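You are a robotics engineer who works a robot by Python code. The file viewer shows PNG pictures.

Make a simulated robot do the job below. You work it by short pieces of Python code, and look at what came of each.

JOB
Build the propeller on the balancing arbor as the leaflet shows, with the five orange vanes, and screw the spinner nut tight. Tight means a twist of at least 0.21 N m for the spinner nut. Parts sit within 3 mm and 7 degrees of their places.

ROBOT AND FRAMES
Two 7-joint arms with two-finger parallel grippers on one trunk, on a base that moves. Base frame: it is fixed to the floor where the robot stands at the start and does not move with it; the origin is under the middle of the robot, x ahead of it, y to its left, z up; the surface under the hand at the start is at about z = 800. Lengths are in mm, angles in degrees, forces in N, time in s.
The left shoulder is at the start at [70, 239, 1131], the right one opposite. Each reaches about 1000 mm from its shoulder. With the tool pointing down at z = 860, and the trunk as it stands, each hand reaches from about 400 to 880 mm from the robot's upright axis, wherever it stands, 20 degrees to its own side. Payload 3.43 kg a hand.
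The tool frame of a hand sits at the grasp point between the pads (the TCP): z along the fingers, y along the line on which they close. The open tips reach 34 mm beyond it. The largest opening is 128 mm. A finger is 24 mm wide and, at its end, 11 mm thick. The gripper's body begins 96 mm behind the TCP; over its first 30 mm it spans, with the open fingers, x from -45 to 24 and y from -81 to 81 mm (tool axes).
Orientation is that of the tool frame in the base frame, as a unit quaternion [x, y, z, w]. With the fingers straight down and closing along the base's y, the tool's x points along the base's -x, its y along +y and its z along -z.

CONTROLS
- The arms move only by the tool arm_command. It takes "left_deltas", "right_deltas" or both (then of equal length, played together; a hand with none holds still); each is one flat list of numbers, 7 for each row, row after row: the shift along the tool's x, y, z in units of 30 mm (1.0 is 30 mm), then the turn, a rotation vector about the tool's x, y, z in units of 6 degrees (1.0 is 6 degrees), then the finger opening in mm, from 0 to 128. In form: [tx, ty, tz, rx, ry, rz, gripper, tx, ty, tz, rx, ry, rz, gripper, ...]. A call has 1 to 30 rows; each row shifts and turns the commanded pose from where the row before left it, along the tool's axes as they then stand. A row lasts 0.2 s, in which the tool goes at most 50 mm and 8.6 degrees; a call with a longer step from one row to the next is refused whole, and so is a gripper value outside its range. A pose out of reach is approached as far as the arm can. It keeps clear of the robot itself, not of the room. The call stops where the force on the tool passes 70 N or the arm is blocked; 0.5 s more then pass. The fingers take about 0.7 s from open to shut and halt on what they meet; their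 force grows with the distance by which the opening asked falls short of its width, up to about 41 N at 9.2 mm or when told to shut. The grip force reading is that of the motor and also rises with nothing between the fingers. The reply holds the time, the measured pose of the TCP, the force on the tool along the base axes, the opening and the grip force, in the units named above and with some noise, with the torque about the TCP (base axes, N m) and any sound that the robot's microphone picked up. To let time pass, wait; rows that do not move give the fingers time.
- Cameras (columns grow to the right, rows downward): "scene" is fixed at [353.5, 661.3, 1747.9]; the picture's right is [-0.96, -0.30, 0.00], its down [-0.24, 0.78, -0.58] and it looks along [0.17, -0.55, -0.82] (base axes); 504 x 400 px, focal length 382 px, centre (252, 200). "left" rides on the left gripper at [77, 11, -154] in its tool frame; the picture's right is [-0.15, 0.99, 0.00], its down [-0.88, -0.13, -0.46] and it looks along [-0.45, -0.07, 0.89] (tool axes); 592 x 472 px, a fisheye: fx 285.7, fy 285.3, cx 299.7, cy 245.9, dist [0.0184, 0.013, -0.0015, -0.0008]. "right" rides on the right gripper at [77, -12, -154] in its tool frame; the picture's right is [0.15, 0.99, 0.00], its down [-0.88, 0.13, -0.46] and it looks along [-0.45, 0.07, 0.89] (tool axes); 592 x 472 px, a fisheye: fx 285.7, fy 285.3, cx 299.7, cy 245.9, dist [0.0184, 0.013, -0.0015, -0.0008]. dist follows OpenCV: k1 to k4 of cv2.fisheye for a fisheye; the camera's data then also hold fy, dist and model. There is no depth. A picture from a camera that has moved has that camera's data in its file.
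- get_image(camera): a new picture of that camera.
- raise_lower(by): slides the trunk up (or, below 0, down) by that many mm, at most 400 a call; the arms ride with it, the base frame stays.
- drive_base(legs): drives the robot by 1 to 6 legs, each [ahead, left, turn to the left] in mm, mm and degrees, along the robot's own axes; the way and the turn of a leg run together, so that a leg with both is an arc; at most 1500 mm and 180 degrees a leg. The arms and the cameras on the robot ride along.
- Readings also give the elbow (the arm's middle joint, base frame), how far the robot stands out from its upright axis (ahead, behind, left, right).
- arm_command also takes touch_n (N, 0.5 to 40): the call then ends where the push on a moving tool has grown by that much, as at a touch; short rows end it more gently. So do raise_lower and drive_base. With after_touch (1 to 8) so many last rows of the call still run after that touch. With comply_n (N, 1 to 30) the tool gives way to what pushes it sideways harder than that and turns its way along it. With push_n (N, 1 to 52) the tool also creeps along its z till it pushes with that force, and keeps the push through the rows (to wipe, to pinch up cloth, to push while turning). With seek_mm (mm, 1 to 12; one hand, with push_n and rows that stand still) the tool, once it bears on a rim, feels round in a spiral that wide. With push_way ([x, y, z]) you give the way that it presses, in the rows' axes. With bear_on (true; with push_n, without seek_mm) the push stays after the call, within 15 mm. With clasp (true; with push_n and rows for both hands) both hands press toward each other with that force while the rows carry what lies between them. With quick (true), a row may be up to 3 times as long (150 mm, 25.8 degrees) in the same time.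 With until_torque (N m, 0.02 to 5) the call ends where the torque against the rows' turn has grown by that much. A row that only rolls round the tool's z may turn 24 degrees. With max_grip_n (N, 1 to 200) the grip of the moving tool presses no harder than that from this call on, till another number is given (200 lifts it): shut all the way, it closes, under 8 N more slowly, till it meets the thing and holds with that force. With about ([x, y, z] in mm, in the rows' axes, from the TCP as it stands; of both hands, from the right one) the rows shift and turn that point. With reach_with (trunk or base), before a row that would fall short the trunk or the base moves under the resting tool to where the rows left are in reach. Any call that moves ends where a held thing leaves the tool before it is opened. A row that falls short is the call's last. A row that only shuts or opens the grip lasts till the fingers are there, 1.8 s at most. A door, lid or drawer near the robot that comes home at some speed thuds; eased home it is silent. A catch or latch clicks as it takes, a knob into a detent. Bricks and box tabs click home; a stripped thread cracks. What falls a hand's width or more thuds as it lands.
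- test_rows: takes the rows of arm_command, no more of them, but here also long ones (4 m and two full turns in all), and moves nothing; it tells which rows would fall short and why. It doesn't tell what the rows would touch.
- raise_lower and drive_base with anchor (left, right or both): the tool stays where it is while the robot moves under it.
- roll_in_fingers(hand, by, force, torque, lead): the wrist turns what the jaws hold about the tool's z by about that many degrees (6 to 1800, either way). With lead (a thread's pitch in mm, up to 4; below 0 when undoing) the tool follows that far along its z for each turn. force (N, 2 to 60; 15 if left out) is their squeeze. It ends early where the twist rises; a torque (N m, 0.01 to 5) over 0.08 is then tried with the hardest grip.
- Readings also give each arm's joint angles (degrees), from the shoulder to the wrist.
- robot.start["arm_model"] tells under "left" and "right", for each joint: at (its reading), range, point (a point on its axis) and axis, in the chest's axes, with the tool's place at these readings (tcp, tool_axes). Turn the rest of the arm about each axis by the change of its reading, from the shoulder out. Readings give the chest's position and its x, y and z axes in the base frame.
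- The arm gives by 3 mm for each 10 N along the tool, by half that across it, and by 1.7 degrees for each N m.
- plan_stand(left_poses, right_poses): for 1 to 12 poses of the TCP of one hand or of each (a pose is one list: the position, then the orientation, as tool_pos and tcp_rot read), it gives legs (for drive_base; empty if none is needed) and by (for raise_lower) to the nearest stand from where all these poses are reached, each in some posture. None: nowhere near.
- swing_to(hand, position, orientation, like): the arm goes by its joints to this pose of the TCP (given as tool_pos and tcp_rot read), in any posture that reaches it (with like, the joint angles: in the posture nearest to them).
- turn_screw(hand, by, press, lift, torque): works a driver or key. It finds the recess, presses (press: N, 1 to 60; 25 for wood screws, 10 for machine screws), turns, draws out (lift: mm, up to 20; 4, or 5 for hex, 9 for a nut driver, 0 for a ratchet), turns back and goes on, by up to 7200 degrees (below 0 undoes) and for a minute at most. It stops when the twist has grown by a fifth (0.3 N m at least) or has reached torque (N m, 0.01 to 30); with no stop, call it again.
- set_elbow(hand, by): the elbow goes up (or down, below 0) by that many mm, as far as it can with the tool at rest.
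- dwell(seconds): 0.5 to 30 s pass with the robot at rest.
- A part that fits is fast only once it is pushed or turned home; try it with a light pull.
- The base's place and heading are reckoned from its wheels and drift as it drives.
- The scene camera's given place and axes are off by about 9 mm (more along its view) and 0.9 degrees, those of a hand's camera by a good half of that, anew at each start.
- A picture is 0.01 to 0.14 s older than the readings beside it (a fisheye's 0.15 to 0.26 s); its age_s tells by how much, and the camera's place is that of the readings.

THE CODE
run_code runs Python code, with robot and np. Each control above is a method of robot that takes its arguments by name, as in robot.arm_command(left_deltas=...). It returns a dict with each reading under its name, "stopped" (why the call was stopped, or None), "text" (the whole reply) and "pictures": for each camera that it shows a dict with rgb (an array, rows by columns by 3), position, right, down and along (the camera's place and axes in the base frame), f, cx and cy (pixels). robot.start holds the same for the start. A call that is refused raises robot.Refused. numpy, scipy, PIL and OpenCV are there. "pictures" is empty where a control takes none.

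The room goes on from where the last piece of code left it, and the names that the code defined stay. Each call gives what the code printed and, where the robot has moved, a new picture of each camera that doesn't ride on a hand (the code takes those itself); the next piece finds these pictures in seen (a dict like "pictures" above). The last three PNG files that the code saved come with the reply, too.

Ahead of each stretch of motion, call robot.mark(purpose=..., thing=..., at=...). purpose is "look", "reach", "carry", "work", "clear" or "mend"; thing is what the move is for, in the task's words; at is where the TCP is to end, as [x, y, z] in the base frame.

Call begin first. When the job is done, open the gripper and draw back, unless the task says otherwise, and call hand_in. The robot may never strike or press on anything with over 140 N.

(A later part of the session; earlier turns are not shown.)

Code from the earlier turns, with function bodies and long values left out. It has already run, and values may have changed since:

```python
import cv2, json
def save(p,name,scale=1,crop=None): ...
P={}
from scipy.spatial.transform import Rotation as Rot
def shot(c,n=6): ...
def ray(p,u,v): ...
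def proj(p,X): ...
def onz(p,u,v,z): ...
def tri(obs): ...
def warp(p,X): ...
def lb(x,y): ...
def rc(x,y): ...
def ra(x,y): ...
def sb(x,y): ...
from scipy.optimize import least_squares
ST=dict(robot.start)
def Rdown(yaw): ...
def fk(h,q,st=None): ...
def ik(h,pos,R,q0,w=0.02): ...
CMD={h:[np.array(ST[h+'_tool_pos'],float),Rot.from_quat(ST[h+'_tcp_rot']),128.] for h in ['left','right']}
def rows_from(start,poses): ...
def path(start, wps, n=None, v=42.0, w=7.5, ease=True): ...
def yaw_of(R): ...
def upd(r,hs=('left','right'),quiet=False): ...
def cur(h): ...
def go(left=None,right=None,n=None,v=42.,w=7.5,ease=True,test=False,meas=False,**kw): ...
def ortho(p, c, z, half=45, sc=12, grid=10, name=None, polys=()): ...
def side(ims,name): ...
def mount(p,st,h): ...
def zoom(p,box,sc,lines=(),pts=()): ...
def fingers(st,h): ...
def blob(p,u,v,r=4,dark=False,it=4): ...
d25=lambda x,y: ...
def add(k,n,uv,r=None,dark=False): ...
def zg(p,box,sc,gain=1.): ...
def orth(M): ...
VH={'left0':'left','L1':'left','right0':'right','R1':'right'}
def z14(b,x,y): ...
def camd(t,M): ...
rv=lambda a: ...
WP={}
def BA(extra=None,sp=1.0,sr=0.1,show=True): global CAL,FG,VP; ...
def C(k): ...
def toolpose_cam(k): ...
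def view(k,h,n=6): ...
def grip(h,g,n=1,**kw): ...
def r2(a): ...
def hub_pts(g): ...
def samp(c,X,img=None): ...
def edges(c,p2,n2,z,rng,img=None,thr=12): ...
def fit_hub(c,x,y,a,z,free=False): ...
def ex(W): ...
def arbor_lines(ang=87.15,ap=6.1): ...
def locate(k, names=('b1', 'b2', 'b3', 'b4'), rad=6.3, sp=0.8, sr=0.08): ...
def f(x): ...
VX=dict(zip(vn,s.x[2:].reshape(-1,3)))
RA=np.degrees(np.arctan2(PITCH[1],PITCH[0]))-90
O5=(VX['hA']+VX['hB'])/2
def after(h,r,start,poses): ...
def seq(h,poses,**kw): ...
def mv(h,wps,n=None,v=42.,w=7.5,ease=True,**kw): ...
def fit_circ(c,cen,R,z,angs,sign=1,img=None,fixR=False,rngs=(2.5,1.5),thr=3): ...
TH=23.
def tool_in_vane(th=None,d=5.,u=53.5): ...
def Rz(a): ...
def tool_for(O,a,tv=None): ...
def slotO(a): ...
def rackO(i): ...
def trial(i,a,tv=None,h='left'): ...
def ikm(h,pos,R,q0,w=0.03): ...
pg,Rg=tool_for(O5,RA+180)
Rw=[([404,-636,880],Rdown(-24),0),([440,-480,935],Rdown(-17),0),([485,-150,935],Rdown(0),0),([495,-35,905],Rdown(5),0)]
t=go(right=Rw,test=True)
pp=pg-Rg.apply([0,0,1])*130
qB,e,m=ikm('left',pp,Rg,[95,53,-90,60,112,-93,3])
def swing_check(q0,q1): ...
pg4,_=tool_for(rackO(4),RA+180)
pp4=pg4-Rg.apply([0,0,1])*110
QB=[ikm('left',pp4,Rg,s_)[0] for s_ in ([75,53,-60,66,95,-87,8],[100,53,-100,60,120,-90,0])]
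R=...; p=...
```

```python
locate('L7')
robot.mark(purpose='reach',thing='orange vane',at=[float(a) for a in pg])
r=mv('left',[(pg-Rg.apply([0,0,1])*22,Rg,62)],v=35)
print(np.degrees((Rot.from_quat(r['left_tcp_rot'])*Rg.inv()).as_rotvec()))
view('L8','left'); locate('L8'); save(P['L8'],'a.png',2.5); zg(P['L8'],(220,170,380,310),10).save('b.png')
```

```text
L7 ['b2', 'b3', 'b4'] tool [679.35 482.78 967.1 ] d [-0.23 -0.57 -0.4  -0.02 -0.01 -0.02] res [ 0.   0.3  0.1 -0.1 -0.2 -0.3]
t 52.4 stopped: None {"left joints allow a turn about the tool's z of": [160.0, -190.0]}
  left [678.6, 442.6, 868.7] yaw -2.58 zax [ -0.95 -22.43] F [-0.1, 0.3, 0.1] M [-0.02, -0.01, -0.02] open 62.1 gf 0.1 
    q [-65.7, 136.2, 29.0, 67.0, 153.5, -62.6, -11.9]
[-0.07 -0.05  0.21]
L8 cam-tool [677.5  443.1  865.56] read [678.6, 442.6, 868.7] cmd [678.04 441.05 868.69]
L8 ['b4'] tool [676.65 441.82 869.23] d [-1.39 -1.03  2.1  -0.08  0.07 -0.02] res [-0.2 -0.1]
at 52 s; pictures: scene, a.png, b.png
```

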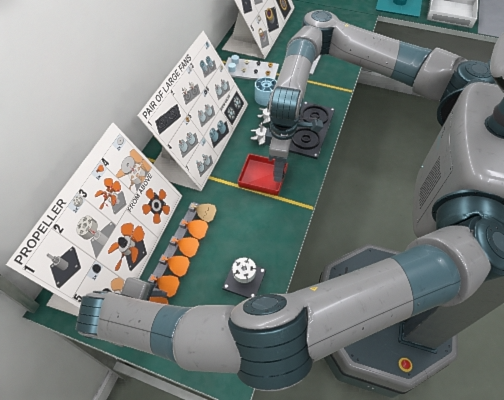

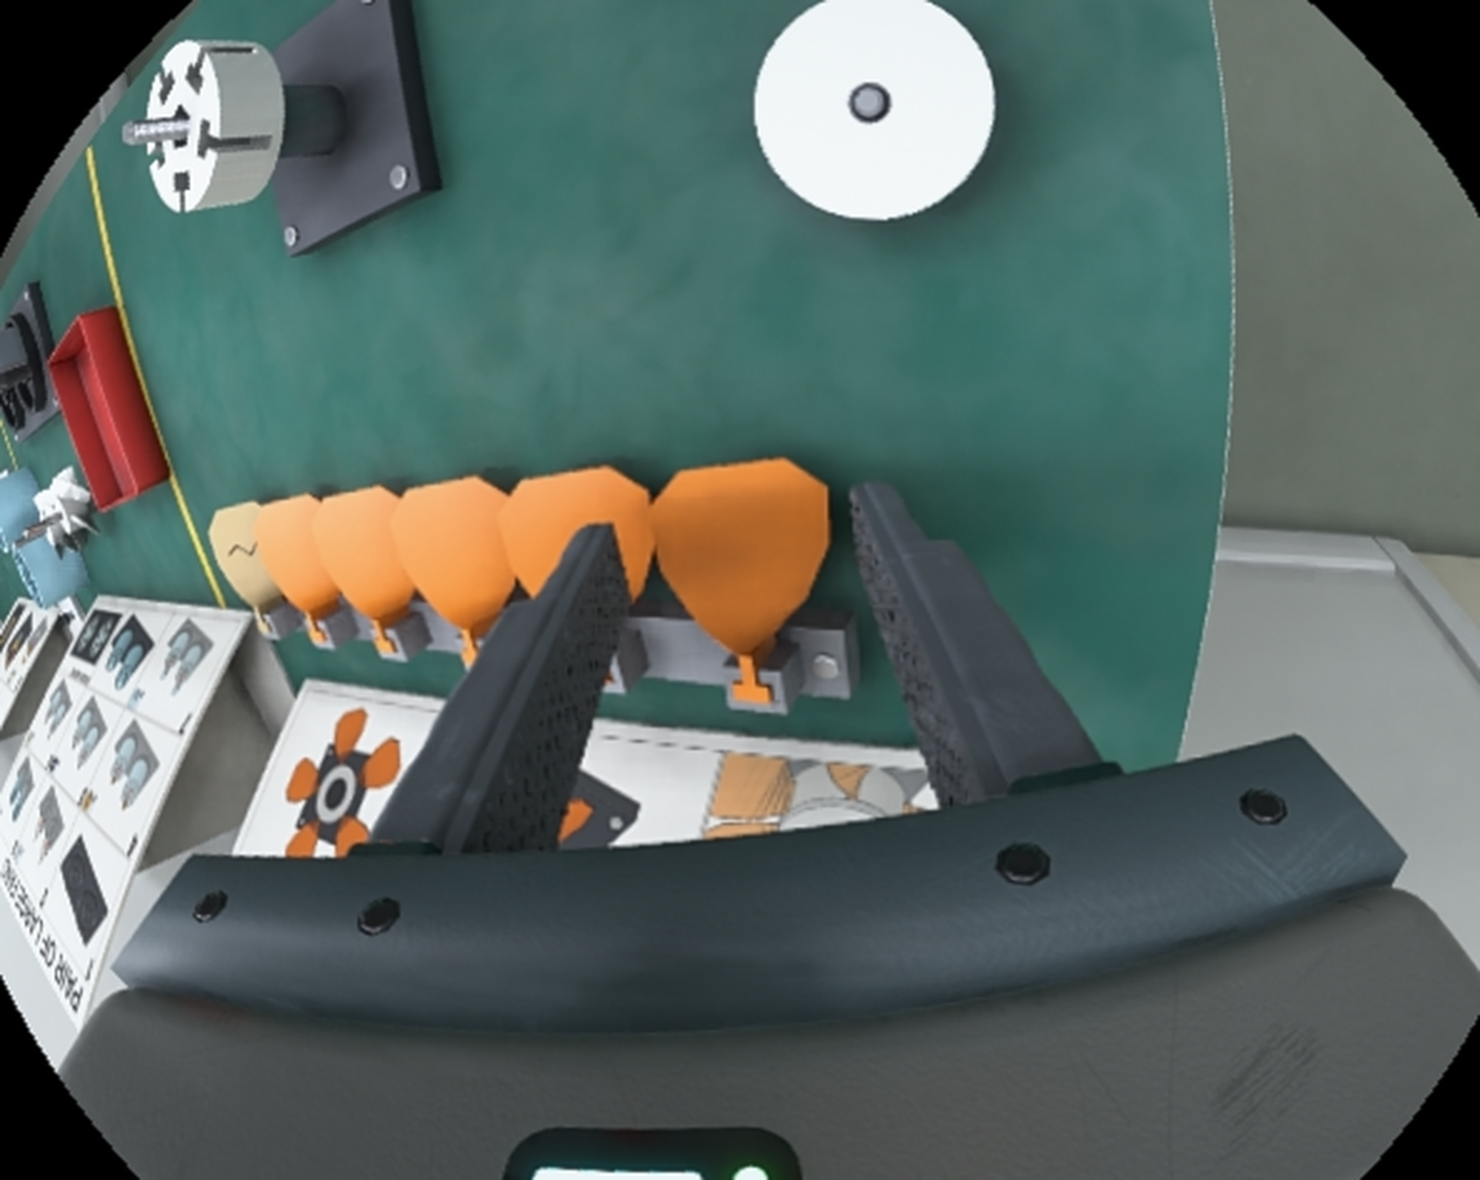

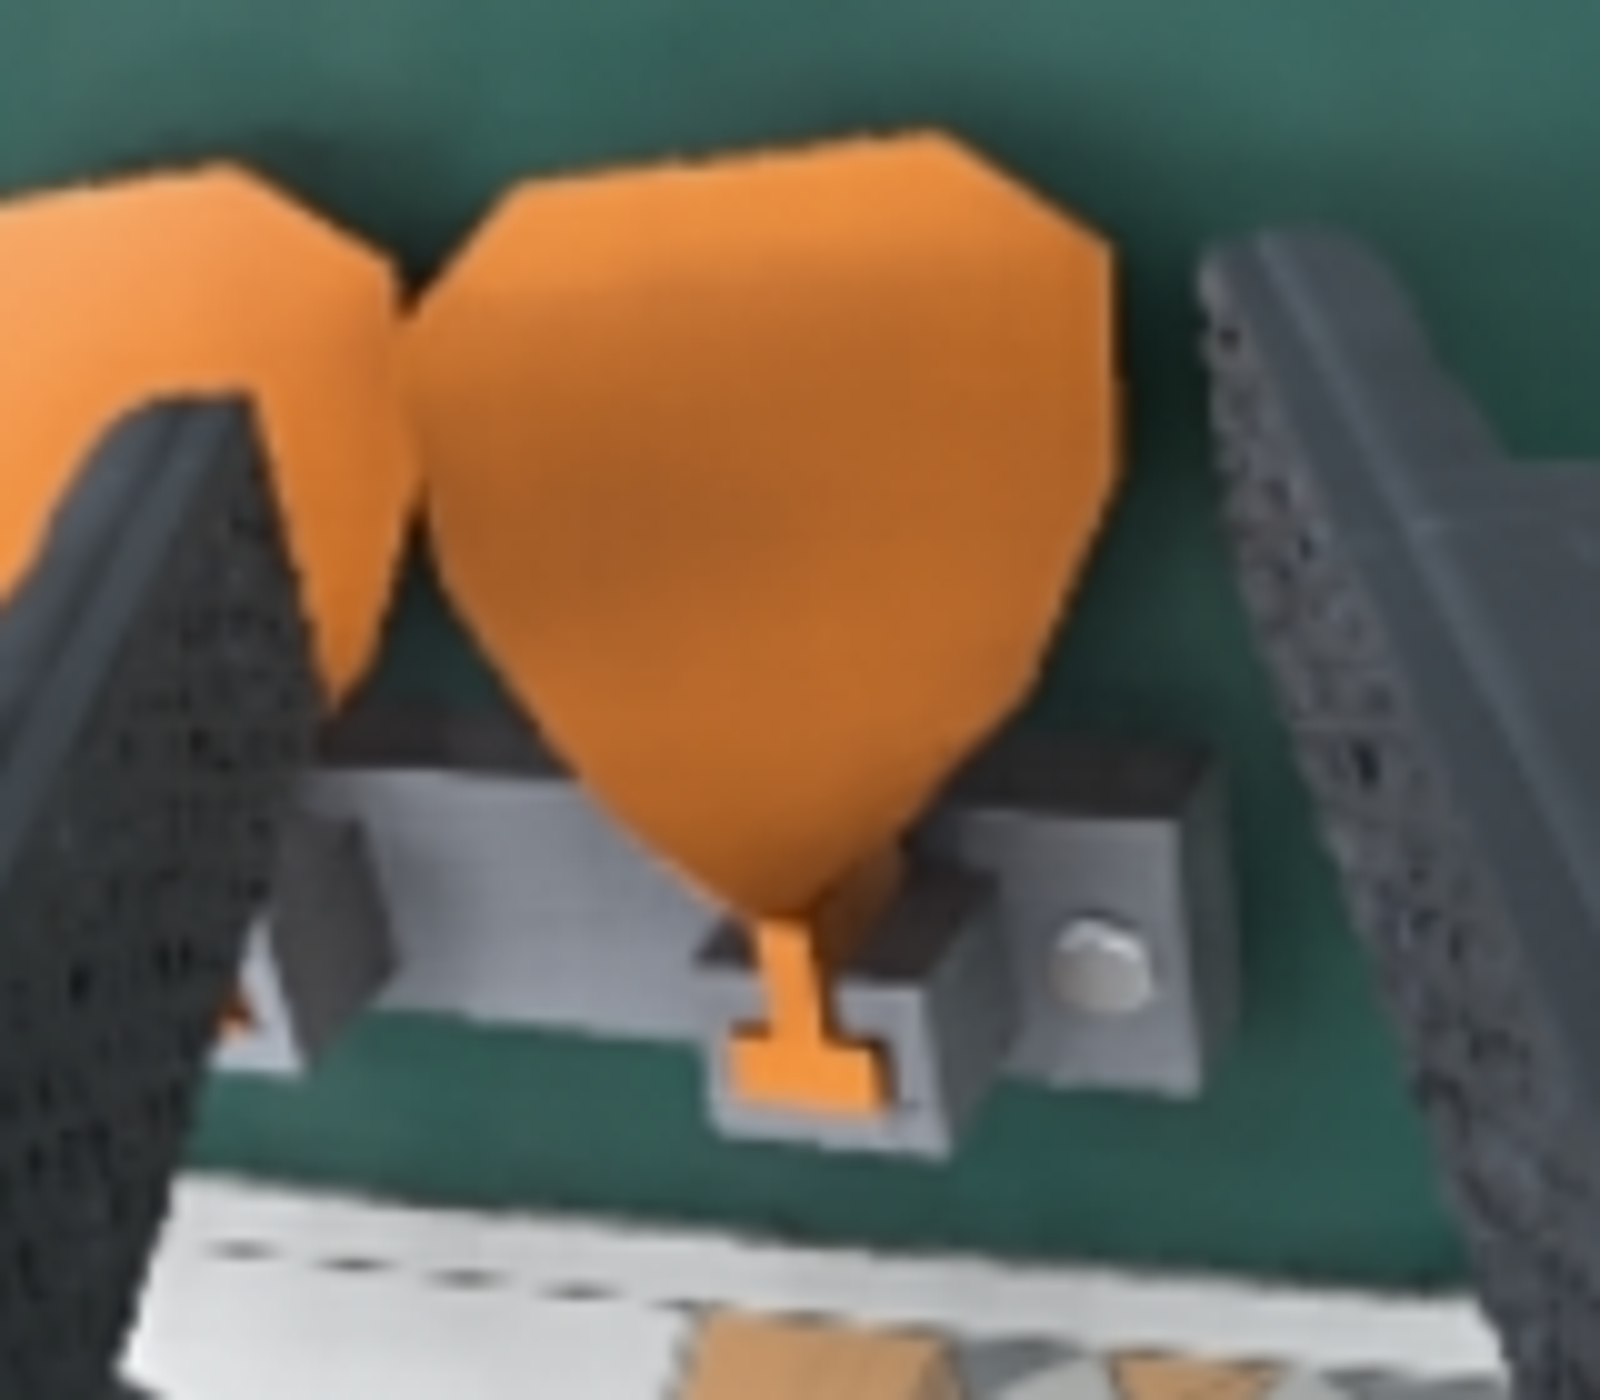

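```python
add('L8','b3',d25(399,176),6.5); add('L8','b4',d25(291,236),5); add('L8','disc',d25(870,102),10,True); add('L7','disc',d25(823,162),7.5,True)
add('L7','tape1',d25(191,153)); add('L8','tape1',d25(89,149))
add('R13','f2',d25(344,196),7); add('R13','f3',d25(315,458),6.5); add('R13','tape1',d25(930,198))
BA(ex,show=False)
def chan(c,kind):
    a=np.asarray(c['rgb'],np.float32)
    return np.ascontiguousarray({'R':a[...,0],'O':a[...,0]-a[...,2],'Y':a@np.float32([.3,.59,.11])}[kind])
def seg_edges(c,A,B,inside,rng,kind='O',k=None,lo=.18,hi=.82,thr=15,check=True):
    # image edge points of the 3D segment AB; 'inside' is a 3D point on the orange side
    L=np.linalg.norm(np.diff(proj(c,np.array([A,B])),axis=0)); k=k or int(np.clip(L*(hi-lo)/1.5,2,10))
    t=np.linspace(lo,hi,k)[:,None]; X=A+(B-A)*t; uv=proj(c,X); d=proj(c,X+(B-A)*.01)-uv; d/=np.linalg.norm(d,axis=1,keepdims=True)
    n=np.c_[d[:,1],-d[:,0]]; n*=-np.sign(((proj(c,inside)-uv)*n).sum(1).mean())
    s=np.arange(-rng,rng+.01,.125); Q=(uv[:,None]+s[None,:,None]*n[:,None]).astype(np.float32)
    ch=c.setdefault('_ch',{})
    for kk in (kind,'O'):
        if kk not in ch: ch[kk]=chan(c,kk)
    v=cv2.remap(ch[kind],Q[...,0],Q[...,1],cv2.INTER_CUBIC); g=-np.gradient(cv2.GaussianBlur(v,(9,1),2),axis=1)/.125
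    m=g.max(1); w=np.clip(g-.4*m[:,None],0,None)+1e-9; E=uv+((w*s).sum(1)/w.sum(1))[:,None]*n; ok=m>thr
    if check:
        Q=np.stack([E-2*n,E+2.5*n],1).astype(np.float32); o=cv2.remap(ch['O'],Q[...,0],Q[...,1],cv2.INTER_LINEAR); ok&=(o[:,0]>70)&(o[:,1]<45)
    return E[ok]
def seg_res(c,A,B,E):
    n=np.cross(A-c['position'],B-c['position']); n/=np.linalg.norm(n); return ray(c,E[:,0],E[:,1])@n*286
VM={n:Rz(-(RA+180)).apply(VX[n]-O5) for n in ['tA','tB','A1','B1','A2','B2','A3','B3']}
RG=np.array([5.9,5.6,1.95,16.3]) # half head, head length, half neck, neck end
def vsegs(VM,RG):
    hw,hl,nw,ne=RG; a=lambda *x:np.array(x,float); mid=a(50,0,-11.5); S={}
    for p,q in [('tA','tB'),('tB','B1'),('B1','B2'),('B2','B3'),('tA','A1'),('A1','A2'),('A2','A3')]: S[p+q]=(VM[p],VM[q],mid)
    S['back']=(a(0,-hw,0),a(0,hw,0),a(3,0,0))
    for s,nm in ((1,'A'),(-1,'B')):
        S['hs'+nm]=(a(0,s*hw,0),a(hl,s*hw,0),a(3,0,0)); S['hf'+nm]=(a(hl,s*nw,0),a(hl,s*hw,0),a(0,s*4,0)); S['n'+nm]=(a(hl,s*nw,0),a(ne,s*nw,0),a(11,0,0))
    return S
def vlines(O,R): return [[O+R.apply(A),O+R.apply(B)] for A,B,_ in vsegs(VM,RG).values()]
vw=['left0','L1','L2','L3','L7','L8','R7','R8','R9']
for k in ['R8','R9']: locate(k)
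CC={k:C(k) for k in vw}; nm=list(VM)
VPOSE={i:np.zeros(6) for i in range(1,6)}; DV={k:np.zeros(3) for k in vw}
def vp_(i,x): return rackO(i)+x[:3],Rz(RA+180)*Rot.from_rotvec(np.radians(x[3:]))
for rng in (3,2,1.8):
    ED=[]
    for k in vw:
        c=CC[k]; c['position']=C(k)['position']+DV[k]
        for i in range(1,6):
            O,R=vp_(i,VPOSE[i])
            for sn,(A,B,I) in vsegs(VM,RG).items():
                root=sn[0] in 'bhn'
                if root and np.linalg.norm(O-c['position'])>340: continue
                E=seg_edges(c,O+R.apply(A),O+R.apply(B),O+R.apply(I),rng,'O' if sn in('back','hsA','nA') else 'R')
                if len(E)>=2: ED.append((k,i,sn,ray(c,E[:,0],E[:,1])))
    P0={k:C(k)['position'] for k in vw}
    def un(x): return dict(zip(nm,x[:24].reshape(8,3))),np.r_[x[24:27],16.3],dict(zip(range(1,6),x[27:57].reshape(5,6))),dict(zip(vw,x[57:].reshape(-1,3)))
    x0=np.r_[np.concatenate([VM[n] for n in nm]),RG[:3],np.concatenate([VPOSE[i] for i in range(1,6)]),np.concatenate([DV[k] for k in vw])]
    def f(x):
        vm,rg,vp,dv=un(x); S=vsegs(vm,rg); T={i:vp_(i,vp[i]) for i in vp}; T={i:(o,r.as_matrix()) for i,(o,r) in T.items()}; out=[]
        A=np.array([T[i][0]+T[i][1]@S[sn][0]-P0[k]-dv[k] for k,i,sn,D in ED]); B=np.array([T[i][0]+T[i][1]@S[sn][1]-P0[k]-dv[k] for k,i,sn,D in ED])
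        N=np.cross(A,B); N/=np.linalg.norm(N,axis=1,keepdims=True)
        out=[e[3]@n*286/.3 for e,n in zip(ED,N)]
        V=x[27:57].reshape(5,6); 
        return np.concatenate(out+[((V-V.mean(0))/[.15,.15,.1,.3,.2,.4]).ravel(),V.mean(0)/[2,2,2,.01,.01,.01],x[57:]/.15,(x[:24]-x0[:24])/3])
    s=least_squares(f,x0,loss='cauchy',f_scale=1.5,max_nfev=15); VM,RG,VPOSE,DV=un(s.x); print(len(ED),np.median(abs(s.fun))*.3)
print(VM,RG,VPOSE,DV,sep='\n')
side([zoom(CC['L8'],(240,170,360,300),7,vlines(*vp_(5,VPOSE[5]))),zoom(CC['L3'],(190,185,315,280),7,vlines(*vp_(5,VPOSE[5]))+vlines(*vp_(4,VPOSE[4])))],'a.png')
```

```text
L [-8.04  2.15 10.33 -0.34  0.03  0.39] [0.56 0.31 0.91 0.12 0.08 0.07]
R [ 2.88 -2.68  3.03 -0.57  0.34  0.43] [0.64 0.3  0.95 0.14 0.08 0.06]
geom [  11.62    0.6    23.09 -104.57   53.04   29.05]
L1 tool [507.17 364.65 976.75] -cam [0.18 0.12 0.13] -read [ 0.27  1.45 -0.15]
L2 tool [525.89 376.43 975.  ] -cam [-0.12 -0.28 -0.04] -read [ 0.69 -0.07 -1.3 ]
L3 tool [641.14 451.13 963.31] -cam [-0.19  0.49 -0.47] -read [-0.26  0.13 -1.19]
L7 tool [679.92 483.35 966.8 ] -cam [ 0.34 -0.01 -0.7 ] -read [ 0.92  0.25 -1.2 ]
L8 tool [676.55 440.99 868.18] -cam [-1.5  -1.86  1.05] -read [-2.05 -1.61 -0.52]
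R1 tool [ 435.35 -542.87  933.05] -cam [ 0.39 -0.65 -0.05] -read [ 1.05 -0.67  0.15]
R13 tool [496.25 -35.09 905.67] -cam [-0.16  0.27  0.03] -read [-0.35  0.41  0.37]
R4 tool [ 451.29 -472.27  932.9 ] -cam [ 0.11  0.39 -0.32] -read [-0.41  0.63 -0.8 ]
R7 tool [502.19 278.97 953.27] -cam [0.11 0.27 0.52] -read [ 0.19  0.27 -0.03]
R8 tool [500.69 280.44 911.46] -cam [0.38 0.18 0.65] -read [-0.21 -0.36  0.26]
R9 tool [502.08 281.13 884.37] -cam [ 0.34 -0.2   0.18] -read [ 0.38 -1.27 -0.53]
left0 tool [ 456.09  376.95 1130.68] -cam [-0.18  0.8   0.71] -read [-0.81  0.45  0.48]
right0 tool [ 441.22  -15.61 1145.45] -cam [ 0.03  0.03 -0.4 ] -read [-0.28 -0.41 -0.55]
R8 ['b1', 'b2', 'b4'] tool [500.69 280.42 911.51] d [ 0.37  0.15  0.71 -0.   -0.01 -0.02] res [ 0.1 -0.1 -0.   0.  -0.1  0.1]
R9 ['b1', 'b2', 'b4'] tool [502.09 281.13 884.39] d [ 0.35 -0.19  0.2  -0.01 -0.01  0.04] res [-0.   0.   0.1 -0.1 -0.   0.1]
237 0.0943111879513791
237 0.09335418019817499
236 0.085706244805612
{'tA': array([72.5 , 14.03, -6.58]), 'tB': array([ 72.08, -14.31, -17.31]), 'A1': array([62.24, 24.32, -1.91]), 'B1': array([ 61.88, -24.46, -21.61]), 'A2': array([44.59, 22.38,  1.09]), 'B2': array([ 44.07, -22.53, -22.47]), 'A3': array([28.7 , 14.21,  1.08]), 'B3': array([ 25.31, -13.38, -21.35])}
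[ 5.95  5.99  2.24 16.3 ]
{1: array([ 0.25,  0.24, -0.48,  0.15,  0.05,  0.09]), 2: array([ 0.32,  0.29, -0.46,  0.08,  0.02,  0.14]), 3: array([ 0.48,  0.33, -0.47,  0.03,  0.04,  0.05]), 4: array([ 0.59,  0.33, -0.41, -0.17, -0.05, -0.09]), 5: array([ 0.69,  0.36, -0.46, -0.09, -0.06, -0.2 ])}
{'left0': array([ 0.02, -0.1 , -0.03]), 'L1': array([ 0.  , -0.33, -0.02]), 'L2': array([-0.1 , -0.24, -0.09]), 'L3': array([ 0.17, -0.3 ,  0.02]), 'L7': array([0.64, 0.01, 0.02]), 'L8': array([0.78, 0.18, 0.23]), 'R7': array([-0.08,  0.23,  0.01]), 'R8': array([0.01, 0.07, 0.09]), 'R9': array([-0.25,  0.24, -0.2 ])}
at 52 s; pictures: a.png
```

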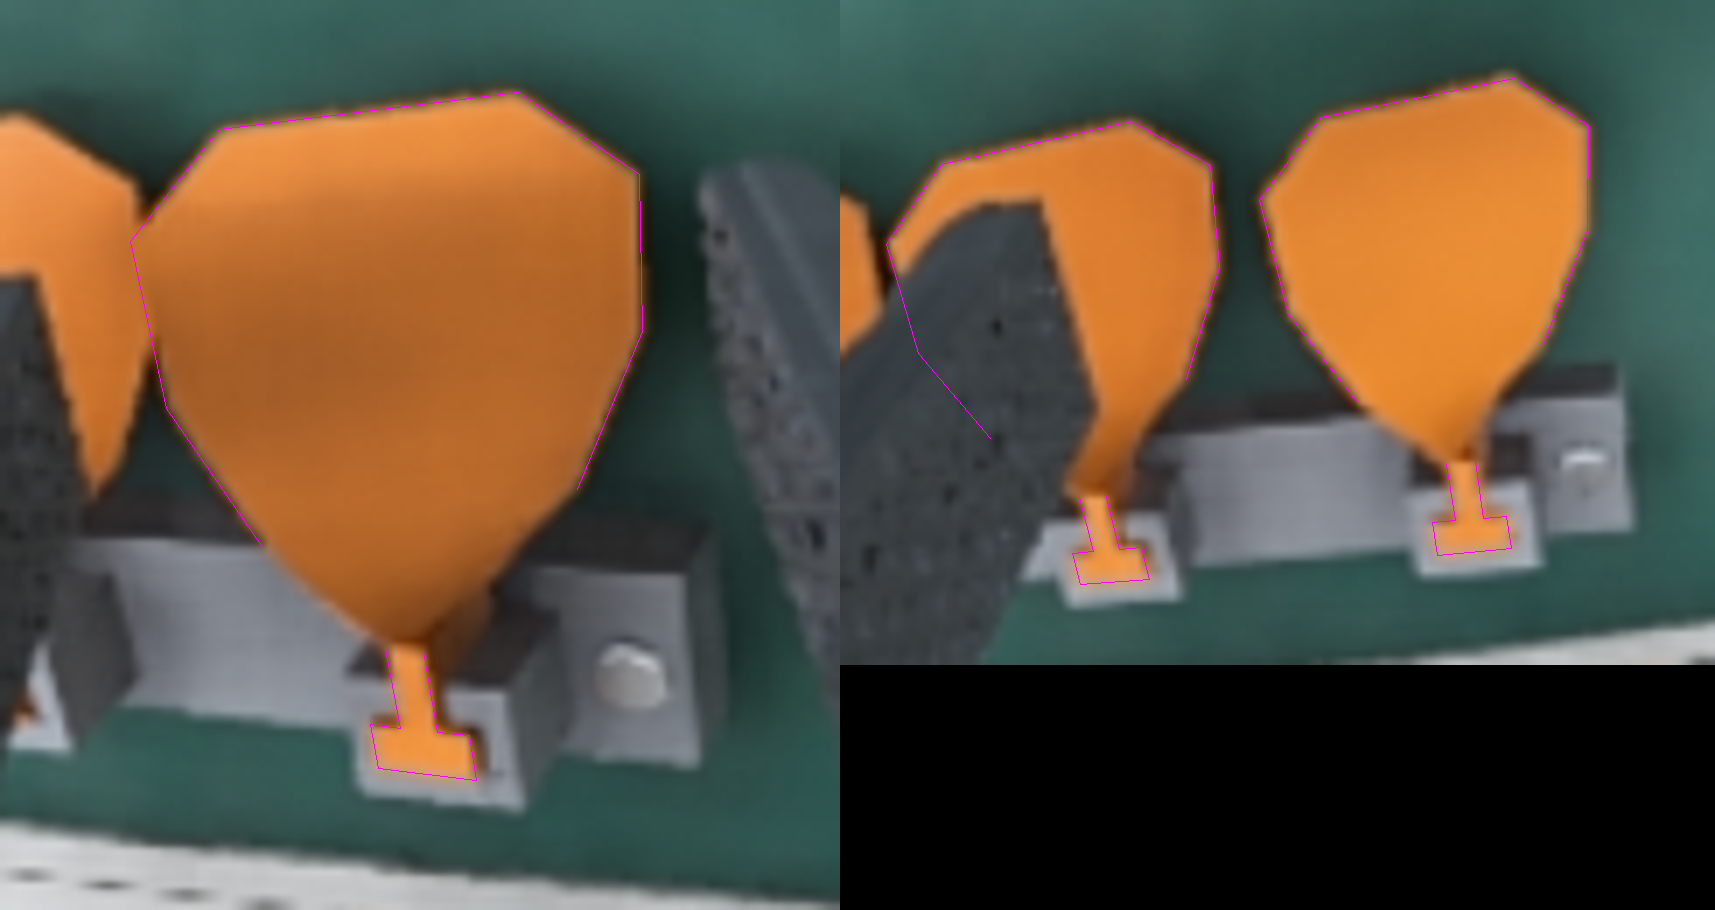

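```python
def fit_vane(c,O,R,sig=(3,3,1,1.5,1.5,2),rngs=(4,2.5,1.8),skip=(),quiet=False,piv=(53.3,0,-11.2)):
    piv=np.array(piv); x=np.zeros(6); S=vsegs(VM,RG)
    def pose(x):
        R2=R*Rot.from_rotvec(np.radians(x[3:])); return O+R.apply(x[:3]+piv)-R2.apply(piv),R2
    for rng in rngs:
        o,r=pose(x); ED=[]
        for sn,(A,B,I) in S.items():
            if sn in skip: continue
            E=seg_edges(c,o+r.apply(A),o+r.apply(B),o+r.apply(I),rng,'O' if (sn in('back','hsA','nA') or c.get('useO')) else 'R')
            if len(E)>=2: ED.append((sn,E))
        def f(x):
            o,r=pose(x); return np.concatenate([seg_res(c,o+r.apply(S[sn][0]),o+r.apply(S[sn][1]),E)/.35 for sn,E in ED]+[x/np.array(sig)])
        s=least_squares(f,x,loss='soft_l1',f_scale=1); x=s.x
    sd=np.sqrt(np.diag(np.linalg.inv(s.jac.T@s.jac)))
    if not quiet: print('vane d',x,'sd',sd,[(sn,len(E)) for sn,E in ED],'mad %.2f'%(np.median(abs(s.fun))*.35))
    return pose(x)
def CT(k): return dict(camd(*CAL[VH[k]]),rgb=P[k]['rgb'])   # camera in the tool frame
def tool_in_vane(th=None,d=5.,u=53.3):
    th=np.radians(TH if th is None else th); c,s=np.cos(th),np.sin(th)
    M=np.array([[1,0,0],[0,-c,-s],[0,s,-c]]).T
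    return np.array([u,0,-11.2])-(34-d)*M[:,2],Rot.from_matrix(M)
tv,Rv=tool_in_vane(); VN=(-Rv.inv().apply(tv),Rv.inv())   # nominal vane pose in the tool
RK={i:rackO(i)+VPOSE[i][:3] for i in range(1,6)}
pg,Rg=tool_for(RK[5],RA+180); tg=pg+[.74,-.15,.3]
r=mv('left',[(tg,Rg,60)],n=4,ease=False,touch_n=6)
view('L9','left'); c=CT('L9'); V=fit_vane(c,*VN)
print({n:V[0]+V[1].apply(VM[n]) for n in ['A1','A2','B1','B2']})
zoom(c,(220,160,380,320),8,vlines(*V)).save('a.png')
```

```text
t 54.1 stopped: None {"left joints allow a turn about the tool's z of": [150.0, -190.0]}
  left [679.6, 434.0, 848.8] yaw -2.66 zax [ -1.2  -22.55] F [-0.2, 0.2, 0.2] M [0.01, -0.02, 0.03] open 59.0 gf 0.1 
    q [-65.9, 139.9, 22.1, 67.0, 161.7, -59.2, -16.7]
L9 cam-tool [679.63 434.17 848.26] read [679.6, 434.0, 848.8] cmd [679.25 432.67 848.88]
vane d [ 0.44  0.13 -0.28 -0.09  0.23 -0.04] sd [0.13 0.15 0.31 0.47 0.35 0.25] [('tAtB', 10), ('tBB1', 9), ('B1B2', 10), ('B2B3', 10), ('tAA1', 7), ('A2A3', 10), ('back', 6), ('hsA', 2), ('nA', 4), ('hsB', 2), ('hfB', 2), ('nB', 4)] mad 0.09
{'A1': array([  9.44, -26.01,  30.33]), 'A2': array([ -8.2 , -25.44,  26.75]), 'B1': array([ 8.97, 26.59, 29.32]), 'B2': array([-8.85, 25.11, 30.81])}
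at 54 s; pictures: scene, a.png
```

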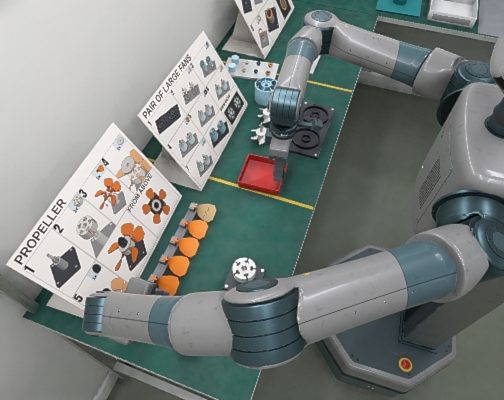

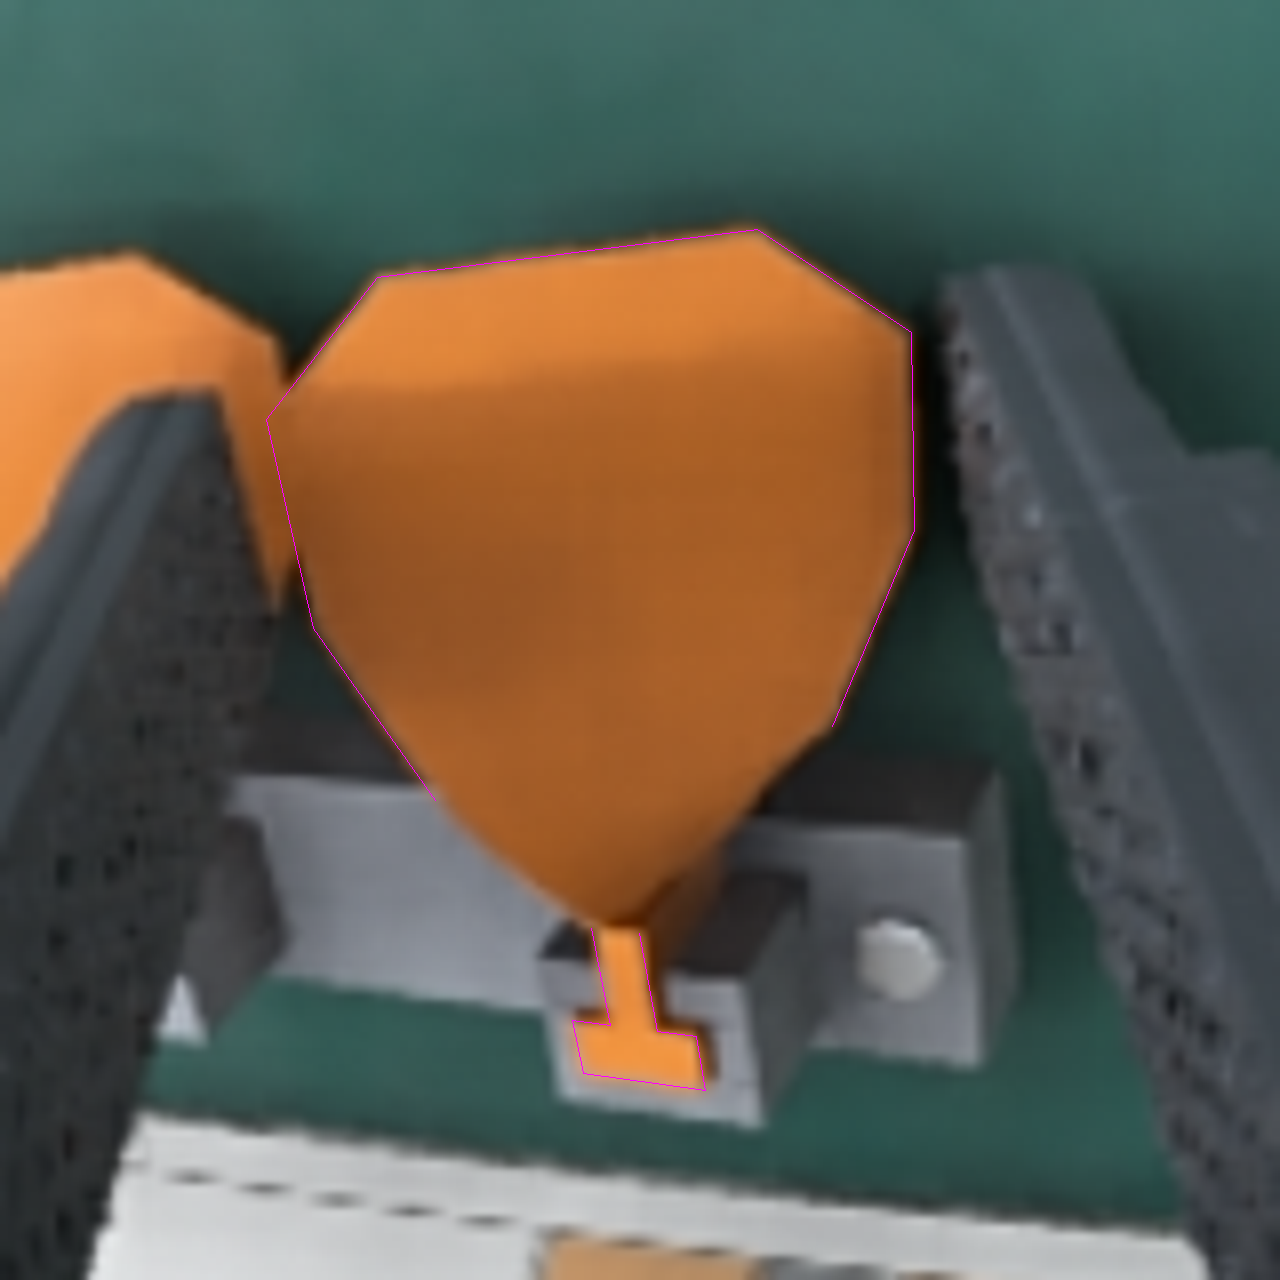

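```python
tg=CMD['left'][0]+Rg.apply([0,0,1.2])
r=seq('left',[(tg,Rg,55),(tg,Rg,44),(tg,Rg,44)])
view('L10','left'); c=CT('L10'); V=fit_vane(c,V[0]-[0,0,1.2],V[1])
print({n:V[0]+V[1].apply(VM[n]) for n in ['A1','A2','B1','B2']})
zoom(c,(220,160,380,320),7,vlines(*V)).save('a.png')
```

```text
t 55.1 stopped: None {'left_mean force': [0.76, 0.08, 1.92], 'right_mean force': [0.06, -0.06, -0.17], "left joints allow a turn about the tool's z of": [150.0, -190.0]}
  left [679.4, 432.4, 847.8] yaw -2.81 zax [ -1.12 -22.65] F [1.9, -0.7, 1.8] M [0.0, -0.04, -0.03] open 51.1 gf 24.8 
    q [-66.0, 139.7, 22.3, 67.2, 161.7, -59.0, -16.8]
L10 cam-tool [679.8  432.6  847.39] read [679.4, 432.4, 847.8] cmd [679.23 432.2  847.77]
vane d [-0.05  0.83 -0.88  0.42  0.35  1.18] sd [0.12 0.16 0.28 0.49 0.34 0.27] [('tAtB', 10), ('tBB1', 9), ('B1B2', 9), ('B2B3', 10), ('tAA1', 6), ('A1A2', 6), ('A2A3', 10), ('back', 6), ('hsA', 2), ('nA', 4), ('hsB', 2), ('hfB', 2), ('nB', 5)] mad 0.09
{'A1': array([  8.94, -26.58,  30.19]), 'A2': array([ -8.63, -25.68,  26.37]), 'B1': array([ 9.35, 26.03, 29.57]), 'B2': array([-8.5 , 24.84, 30.8 ])}
at 55 s; pictures: scene, a.png
```

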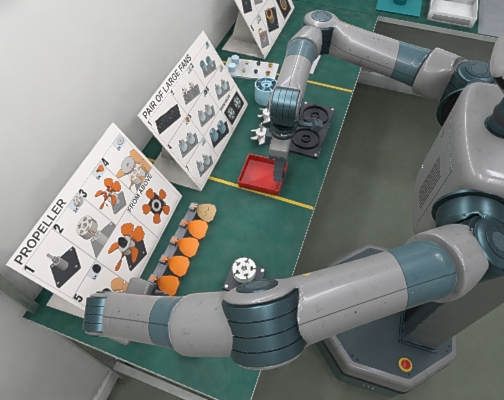

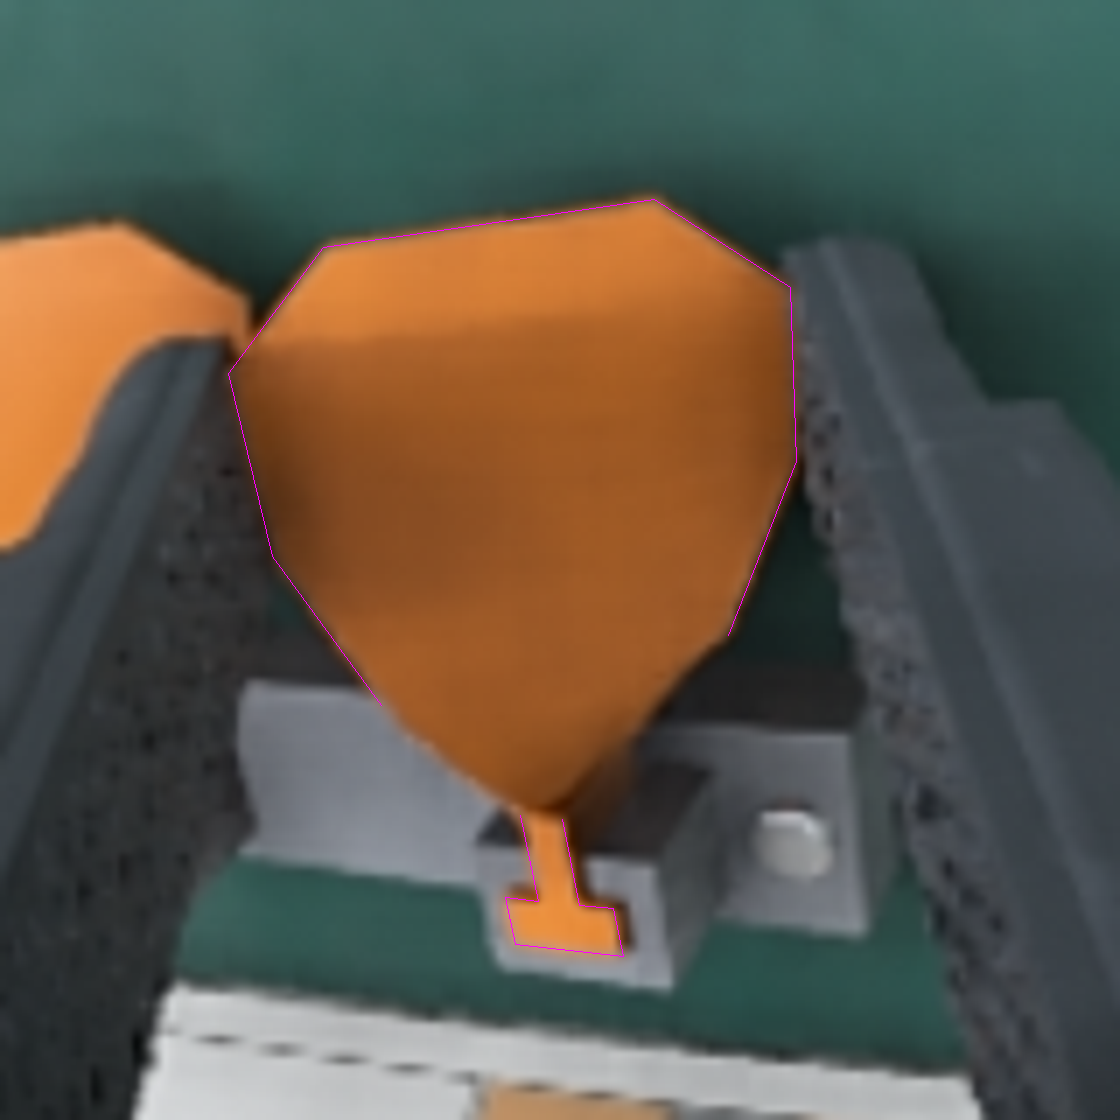

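```python
pt,Rt=tool_for(slotO(195),195)
robot.mark(purpose='carry',thing='orange vane',at=[float(a) for a in pt])
b=CMD['left'][0]
r=seq('left',[(b+[0,0,z],Rg,38) for z in (1.5,4,8,13,19,26,34)])
view('L11','left'); c=CT('L11'); V=fit_vane(c,*V,sig=(2,2,1,2,3,2))
print({n:V[0]+V[1].apply(VM[n]) for n in ['A1','A2','B1','B2']})
side([zoom(c,(220,160,380,320),6,vlines(*V)),zg(c,(280,255,330,315),16,1.8)],'a.png')
```

```text
t 57.0 stopped: None {"left joints allow a turn about the tool's z of": [160.0, -180.0]}
  left [678.9, 430.9, 880.9] yaw -2.78 zax [ -1.22 -22.11] F [-0.5, -0.3, -0.6] M [0.03, 0.01, -0.01] open 50.6 gf 40.0 
    q [-64.9, 135.8, 31.4, 68.2, 150.8, -63.6, -8.8]
L11 cam-tool [679.39 432.29 879.84] read [678.9, 430.9, 880.9] cmd [679.23 432.2  881.77]
vane d [-0.21  0.32 -0.61  0.2   0.54  0.26] sd [0.14 0.18 0.32 0.64 0.41 0.31] [('tAtB', 9), ('tBB1', 9), ('B1B2', 9), ('B2B3', 10), ('A1A2', 10), ('A2A3', 9), ('back', 4), ('hsA', 2), ('nA', 4)] mad 0.11
{'A1': array([  8.69, -26.64,  30.87]), 'A2': array([ -8.84, -25.73,  26.87]), 'B1': array([ 9.14, 25.96, 30.43]), 'B2': array([-8.73, 24.78, 31.47])}
at 57 s; pictures: scene, a.png
```

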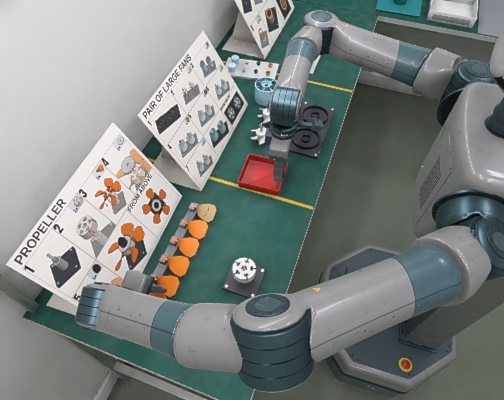

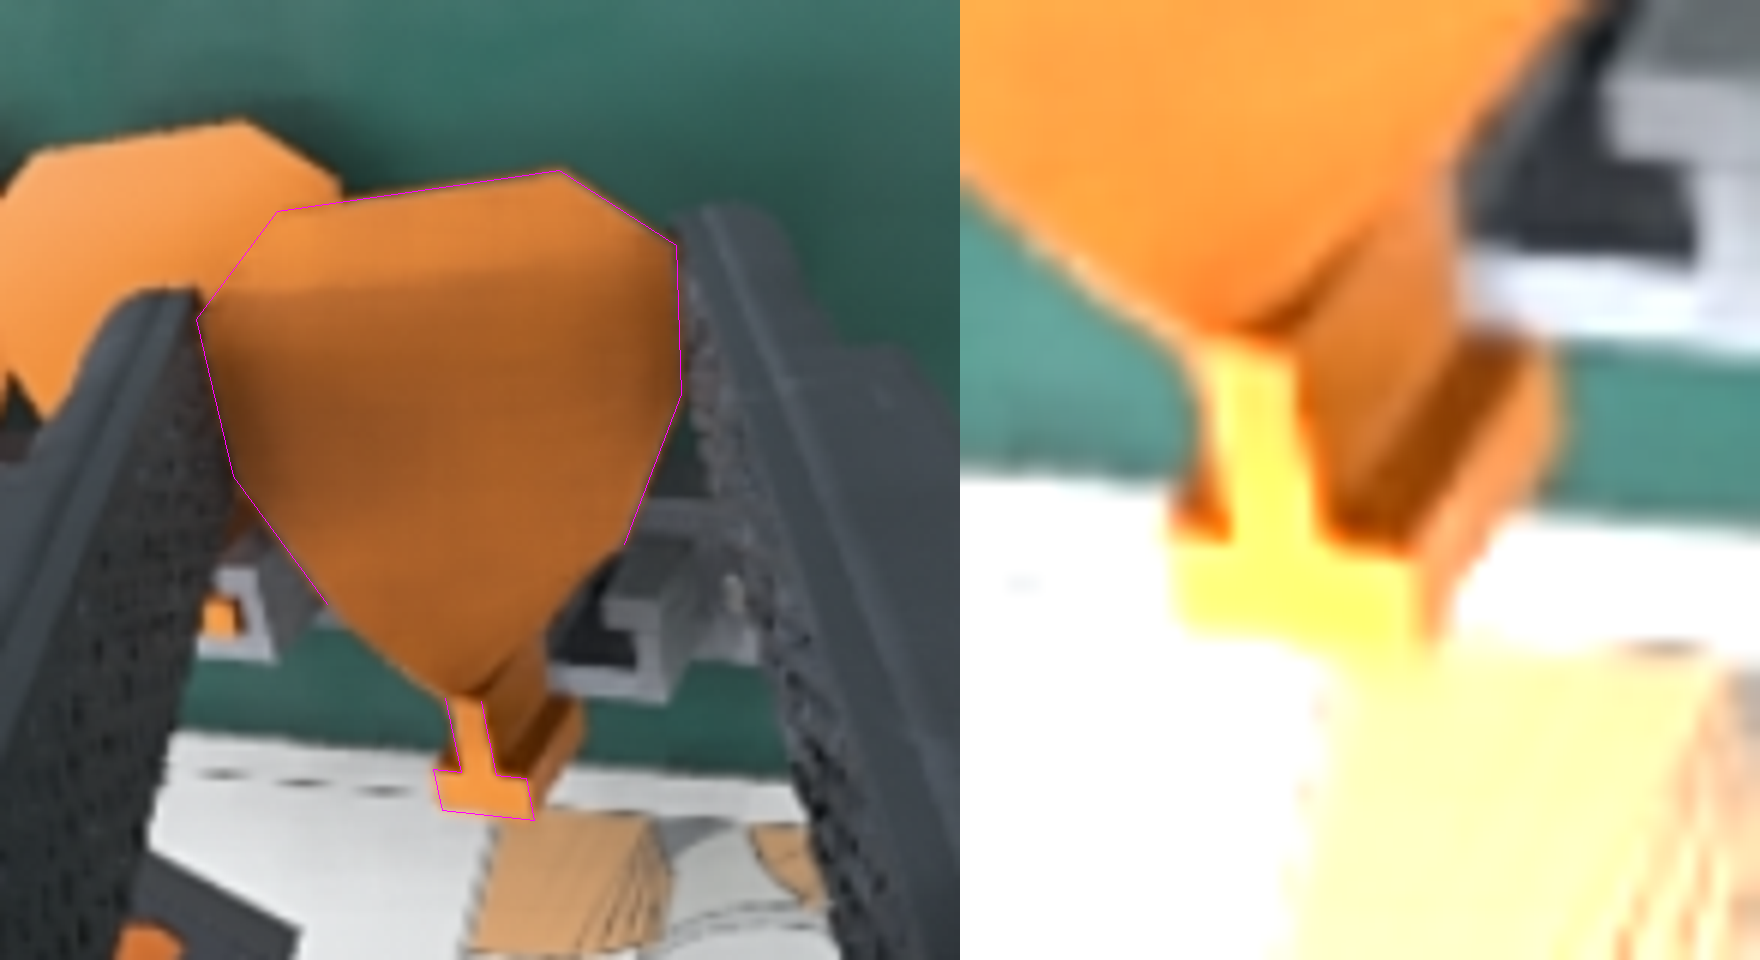

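```python
AX=np.mean([WP['b%d'%i] for i in (1,2,3,4)],0)[:2]; print(AX)
def tv_of(V): return (-V[1].inv().apply(V[0]),V[1].inv())
tvv=tv_of(V); a=195
W_=[(*tool_for(RK[5]+[-45,-15,95],181,tvv),38),(*tool_for(slotO(a)+[25,35,76],192,tvv),38),(*tool_for(slotO(a)+[0,2,52],a,tvv),38),(*tool_for(slotO(a)+[0,0,29],a,tvv),38)]
t=go(left=W_,v=36,test=True)
if 'short' not in t:
    r=mv('left',W_,v=36)
    view('L12','left'); c=locate('L12'); view('R14','right'); locate('R14')
    save(P['L12'],'a.png',2.5); side([zg(P['L12'],(260,220,370,330),8),zg(P['R14'],(492,210,592,330),8)],'b.png')
```

```text
[501.46 280.62]
13 rows: every row is in reach
t 60.6 stopped: None {"left joints allow a turn about the tool's z of": [240.0, -150.0]}
  left [432.3, 274.8, 918.9] yaw 13.95 zax [  4.06 -21.58] F [0.9, 0.3, -1.4] M [-0.01, 0.01, -0.01] open 50.6 gf 39.9 
    q [-30.7, 134.7, 8.3, 134.9, 122.4, -24.3, 51.9]
L12 cam-tool [433.17 273.35 915.68] read [432.3, 274.8, 918.9] cmd [432.51 274.43 917.95]
L12 ['b2'] tool [433.27 273.78 917.56] d [ 0.54 -0.29  0.27 -0.   -0.01 -0.01] res [-0.  0.]
R14 cam-tool [496.29 -35.28 905.94] read [496.6, -35.5, 905.4] cmd [495. -35. 905.]
R14 ['b1', 'b2', 'b4'] tool [495.98 -35.26 905.39] d [-0.47  0.13 -0.28 -0.01  0.01  0.03] res [-0.1  0.1  0.  -0.   0.1 -0.1]
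at 61 s; pictures: scene, a.png, b.png
```

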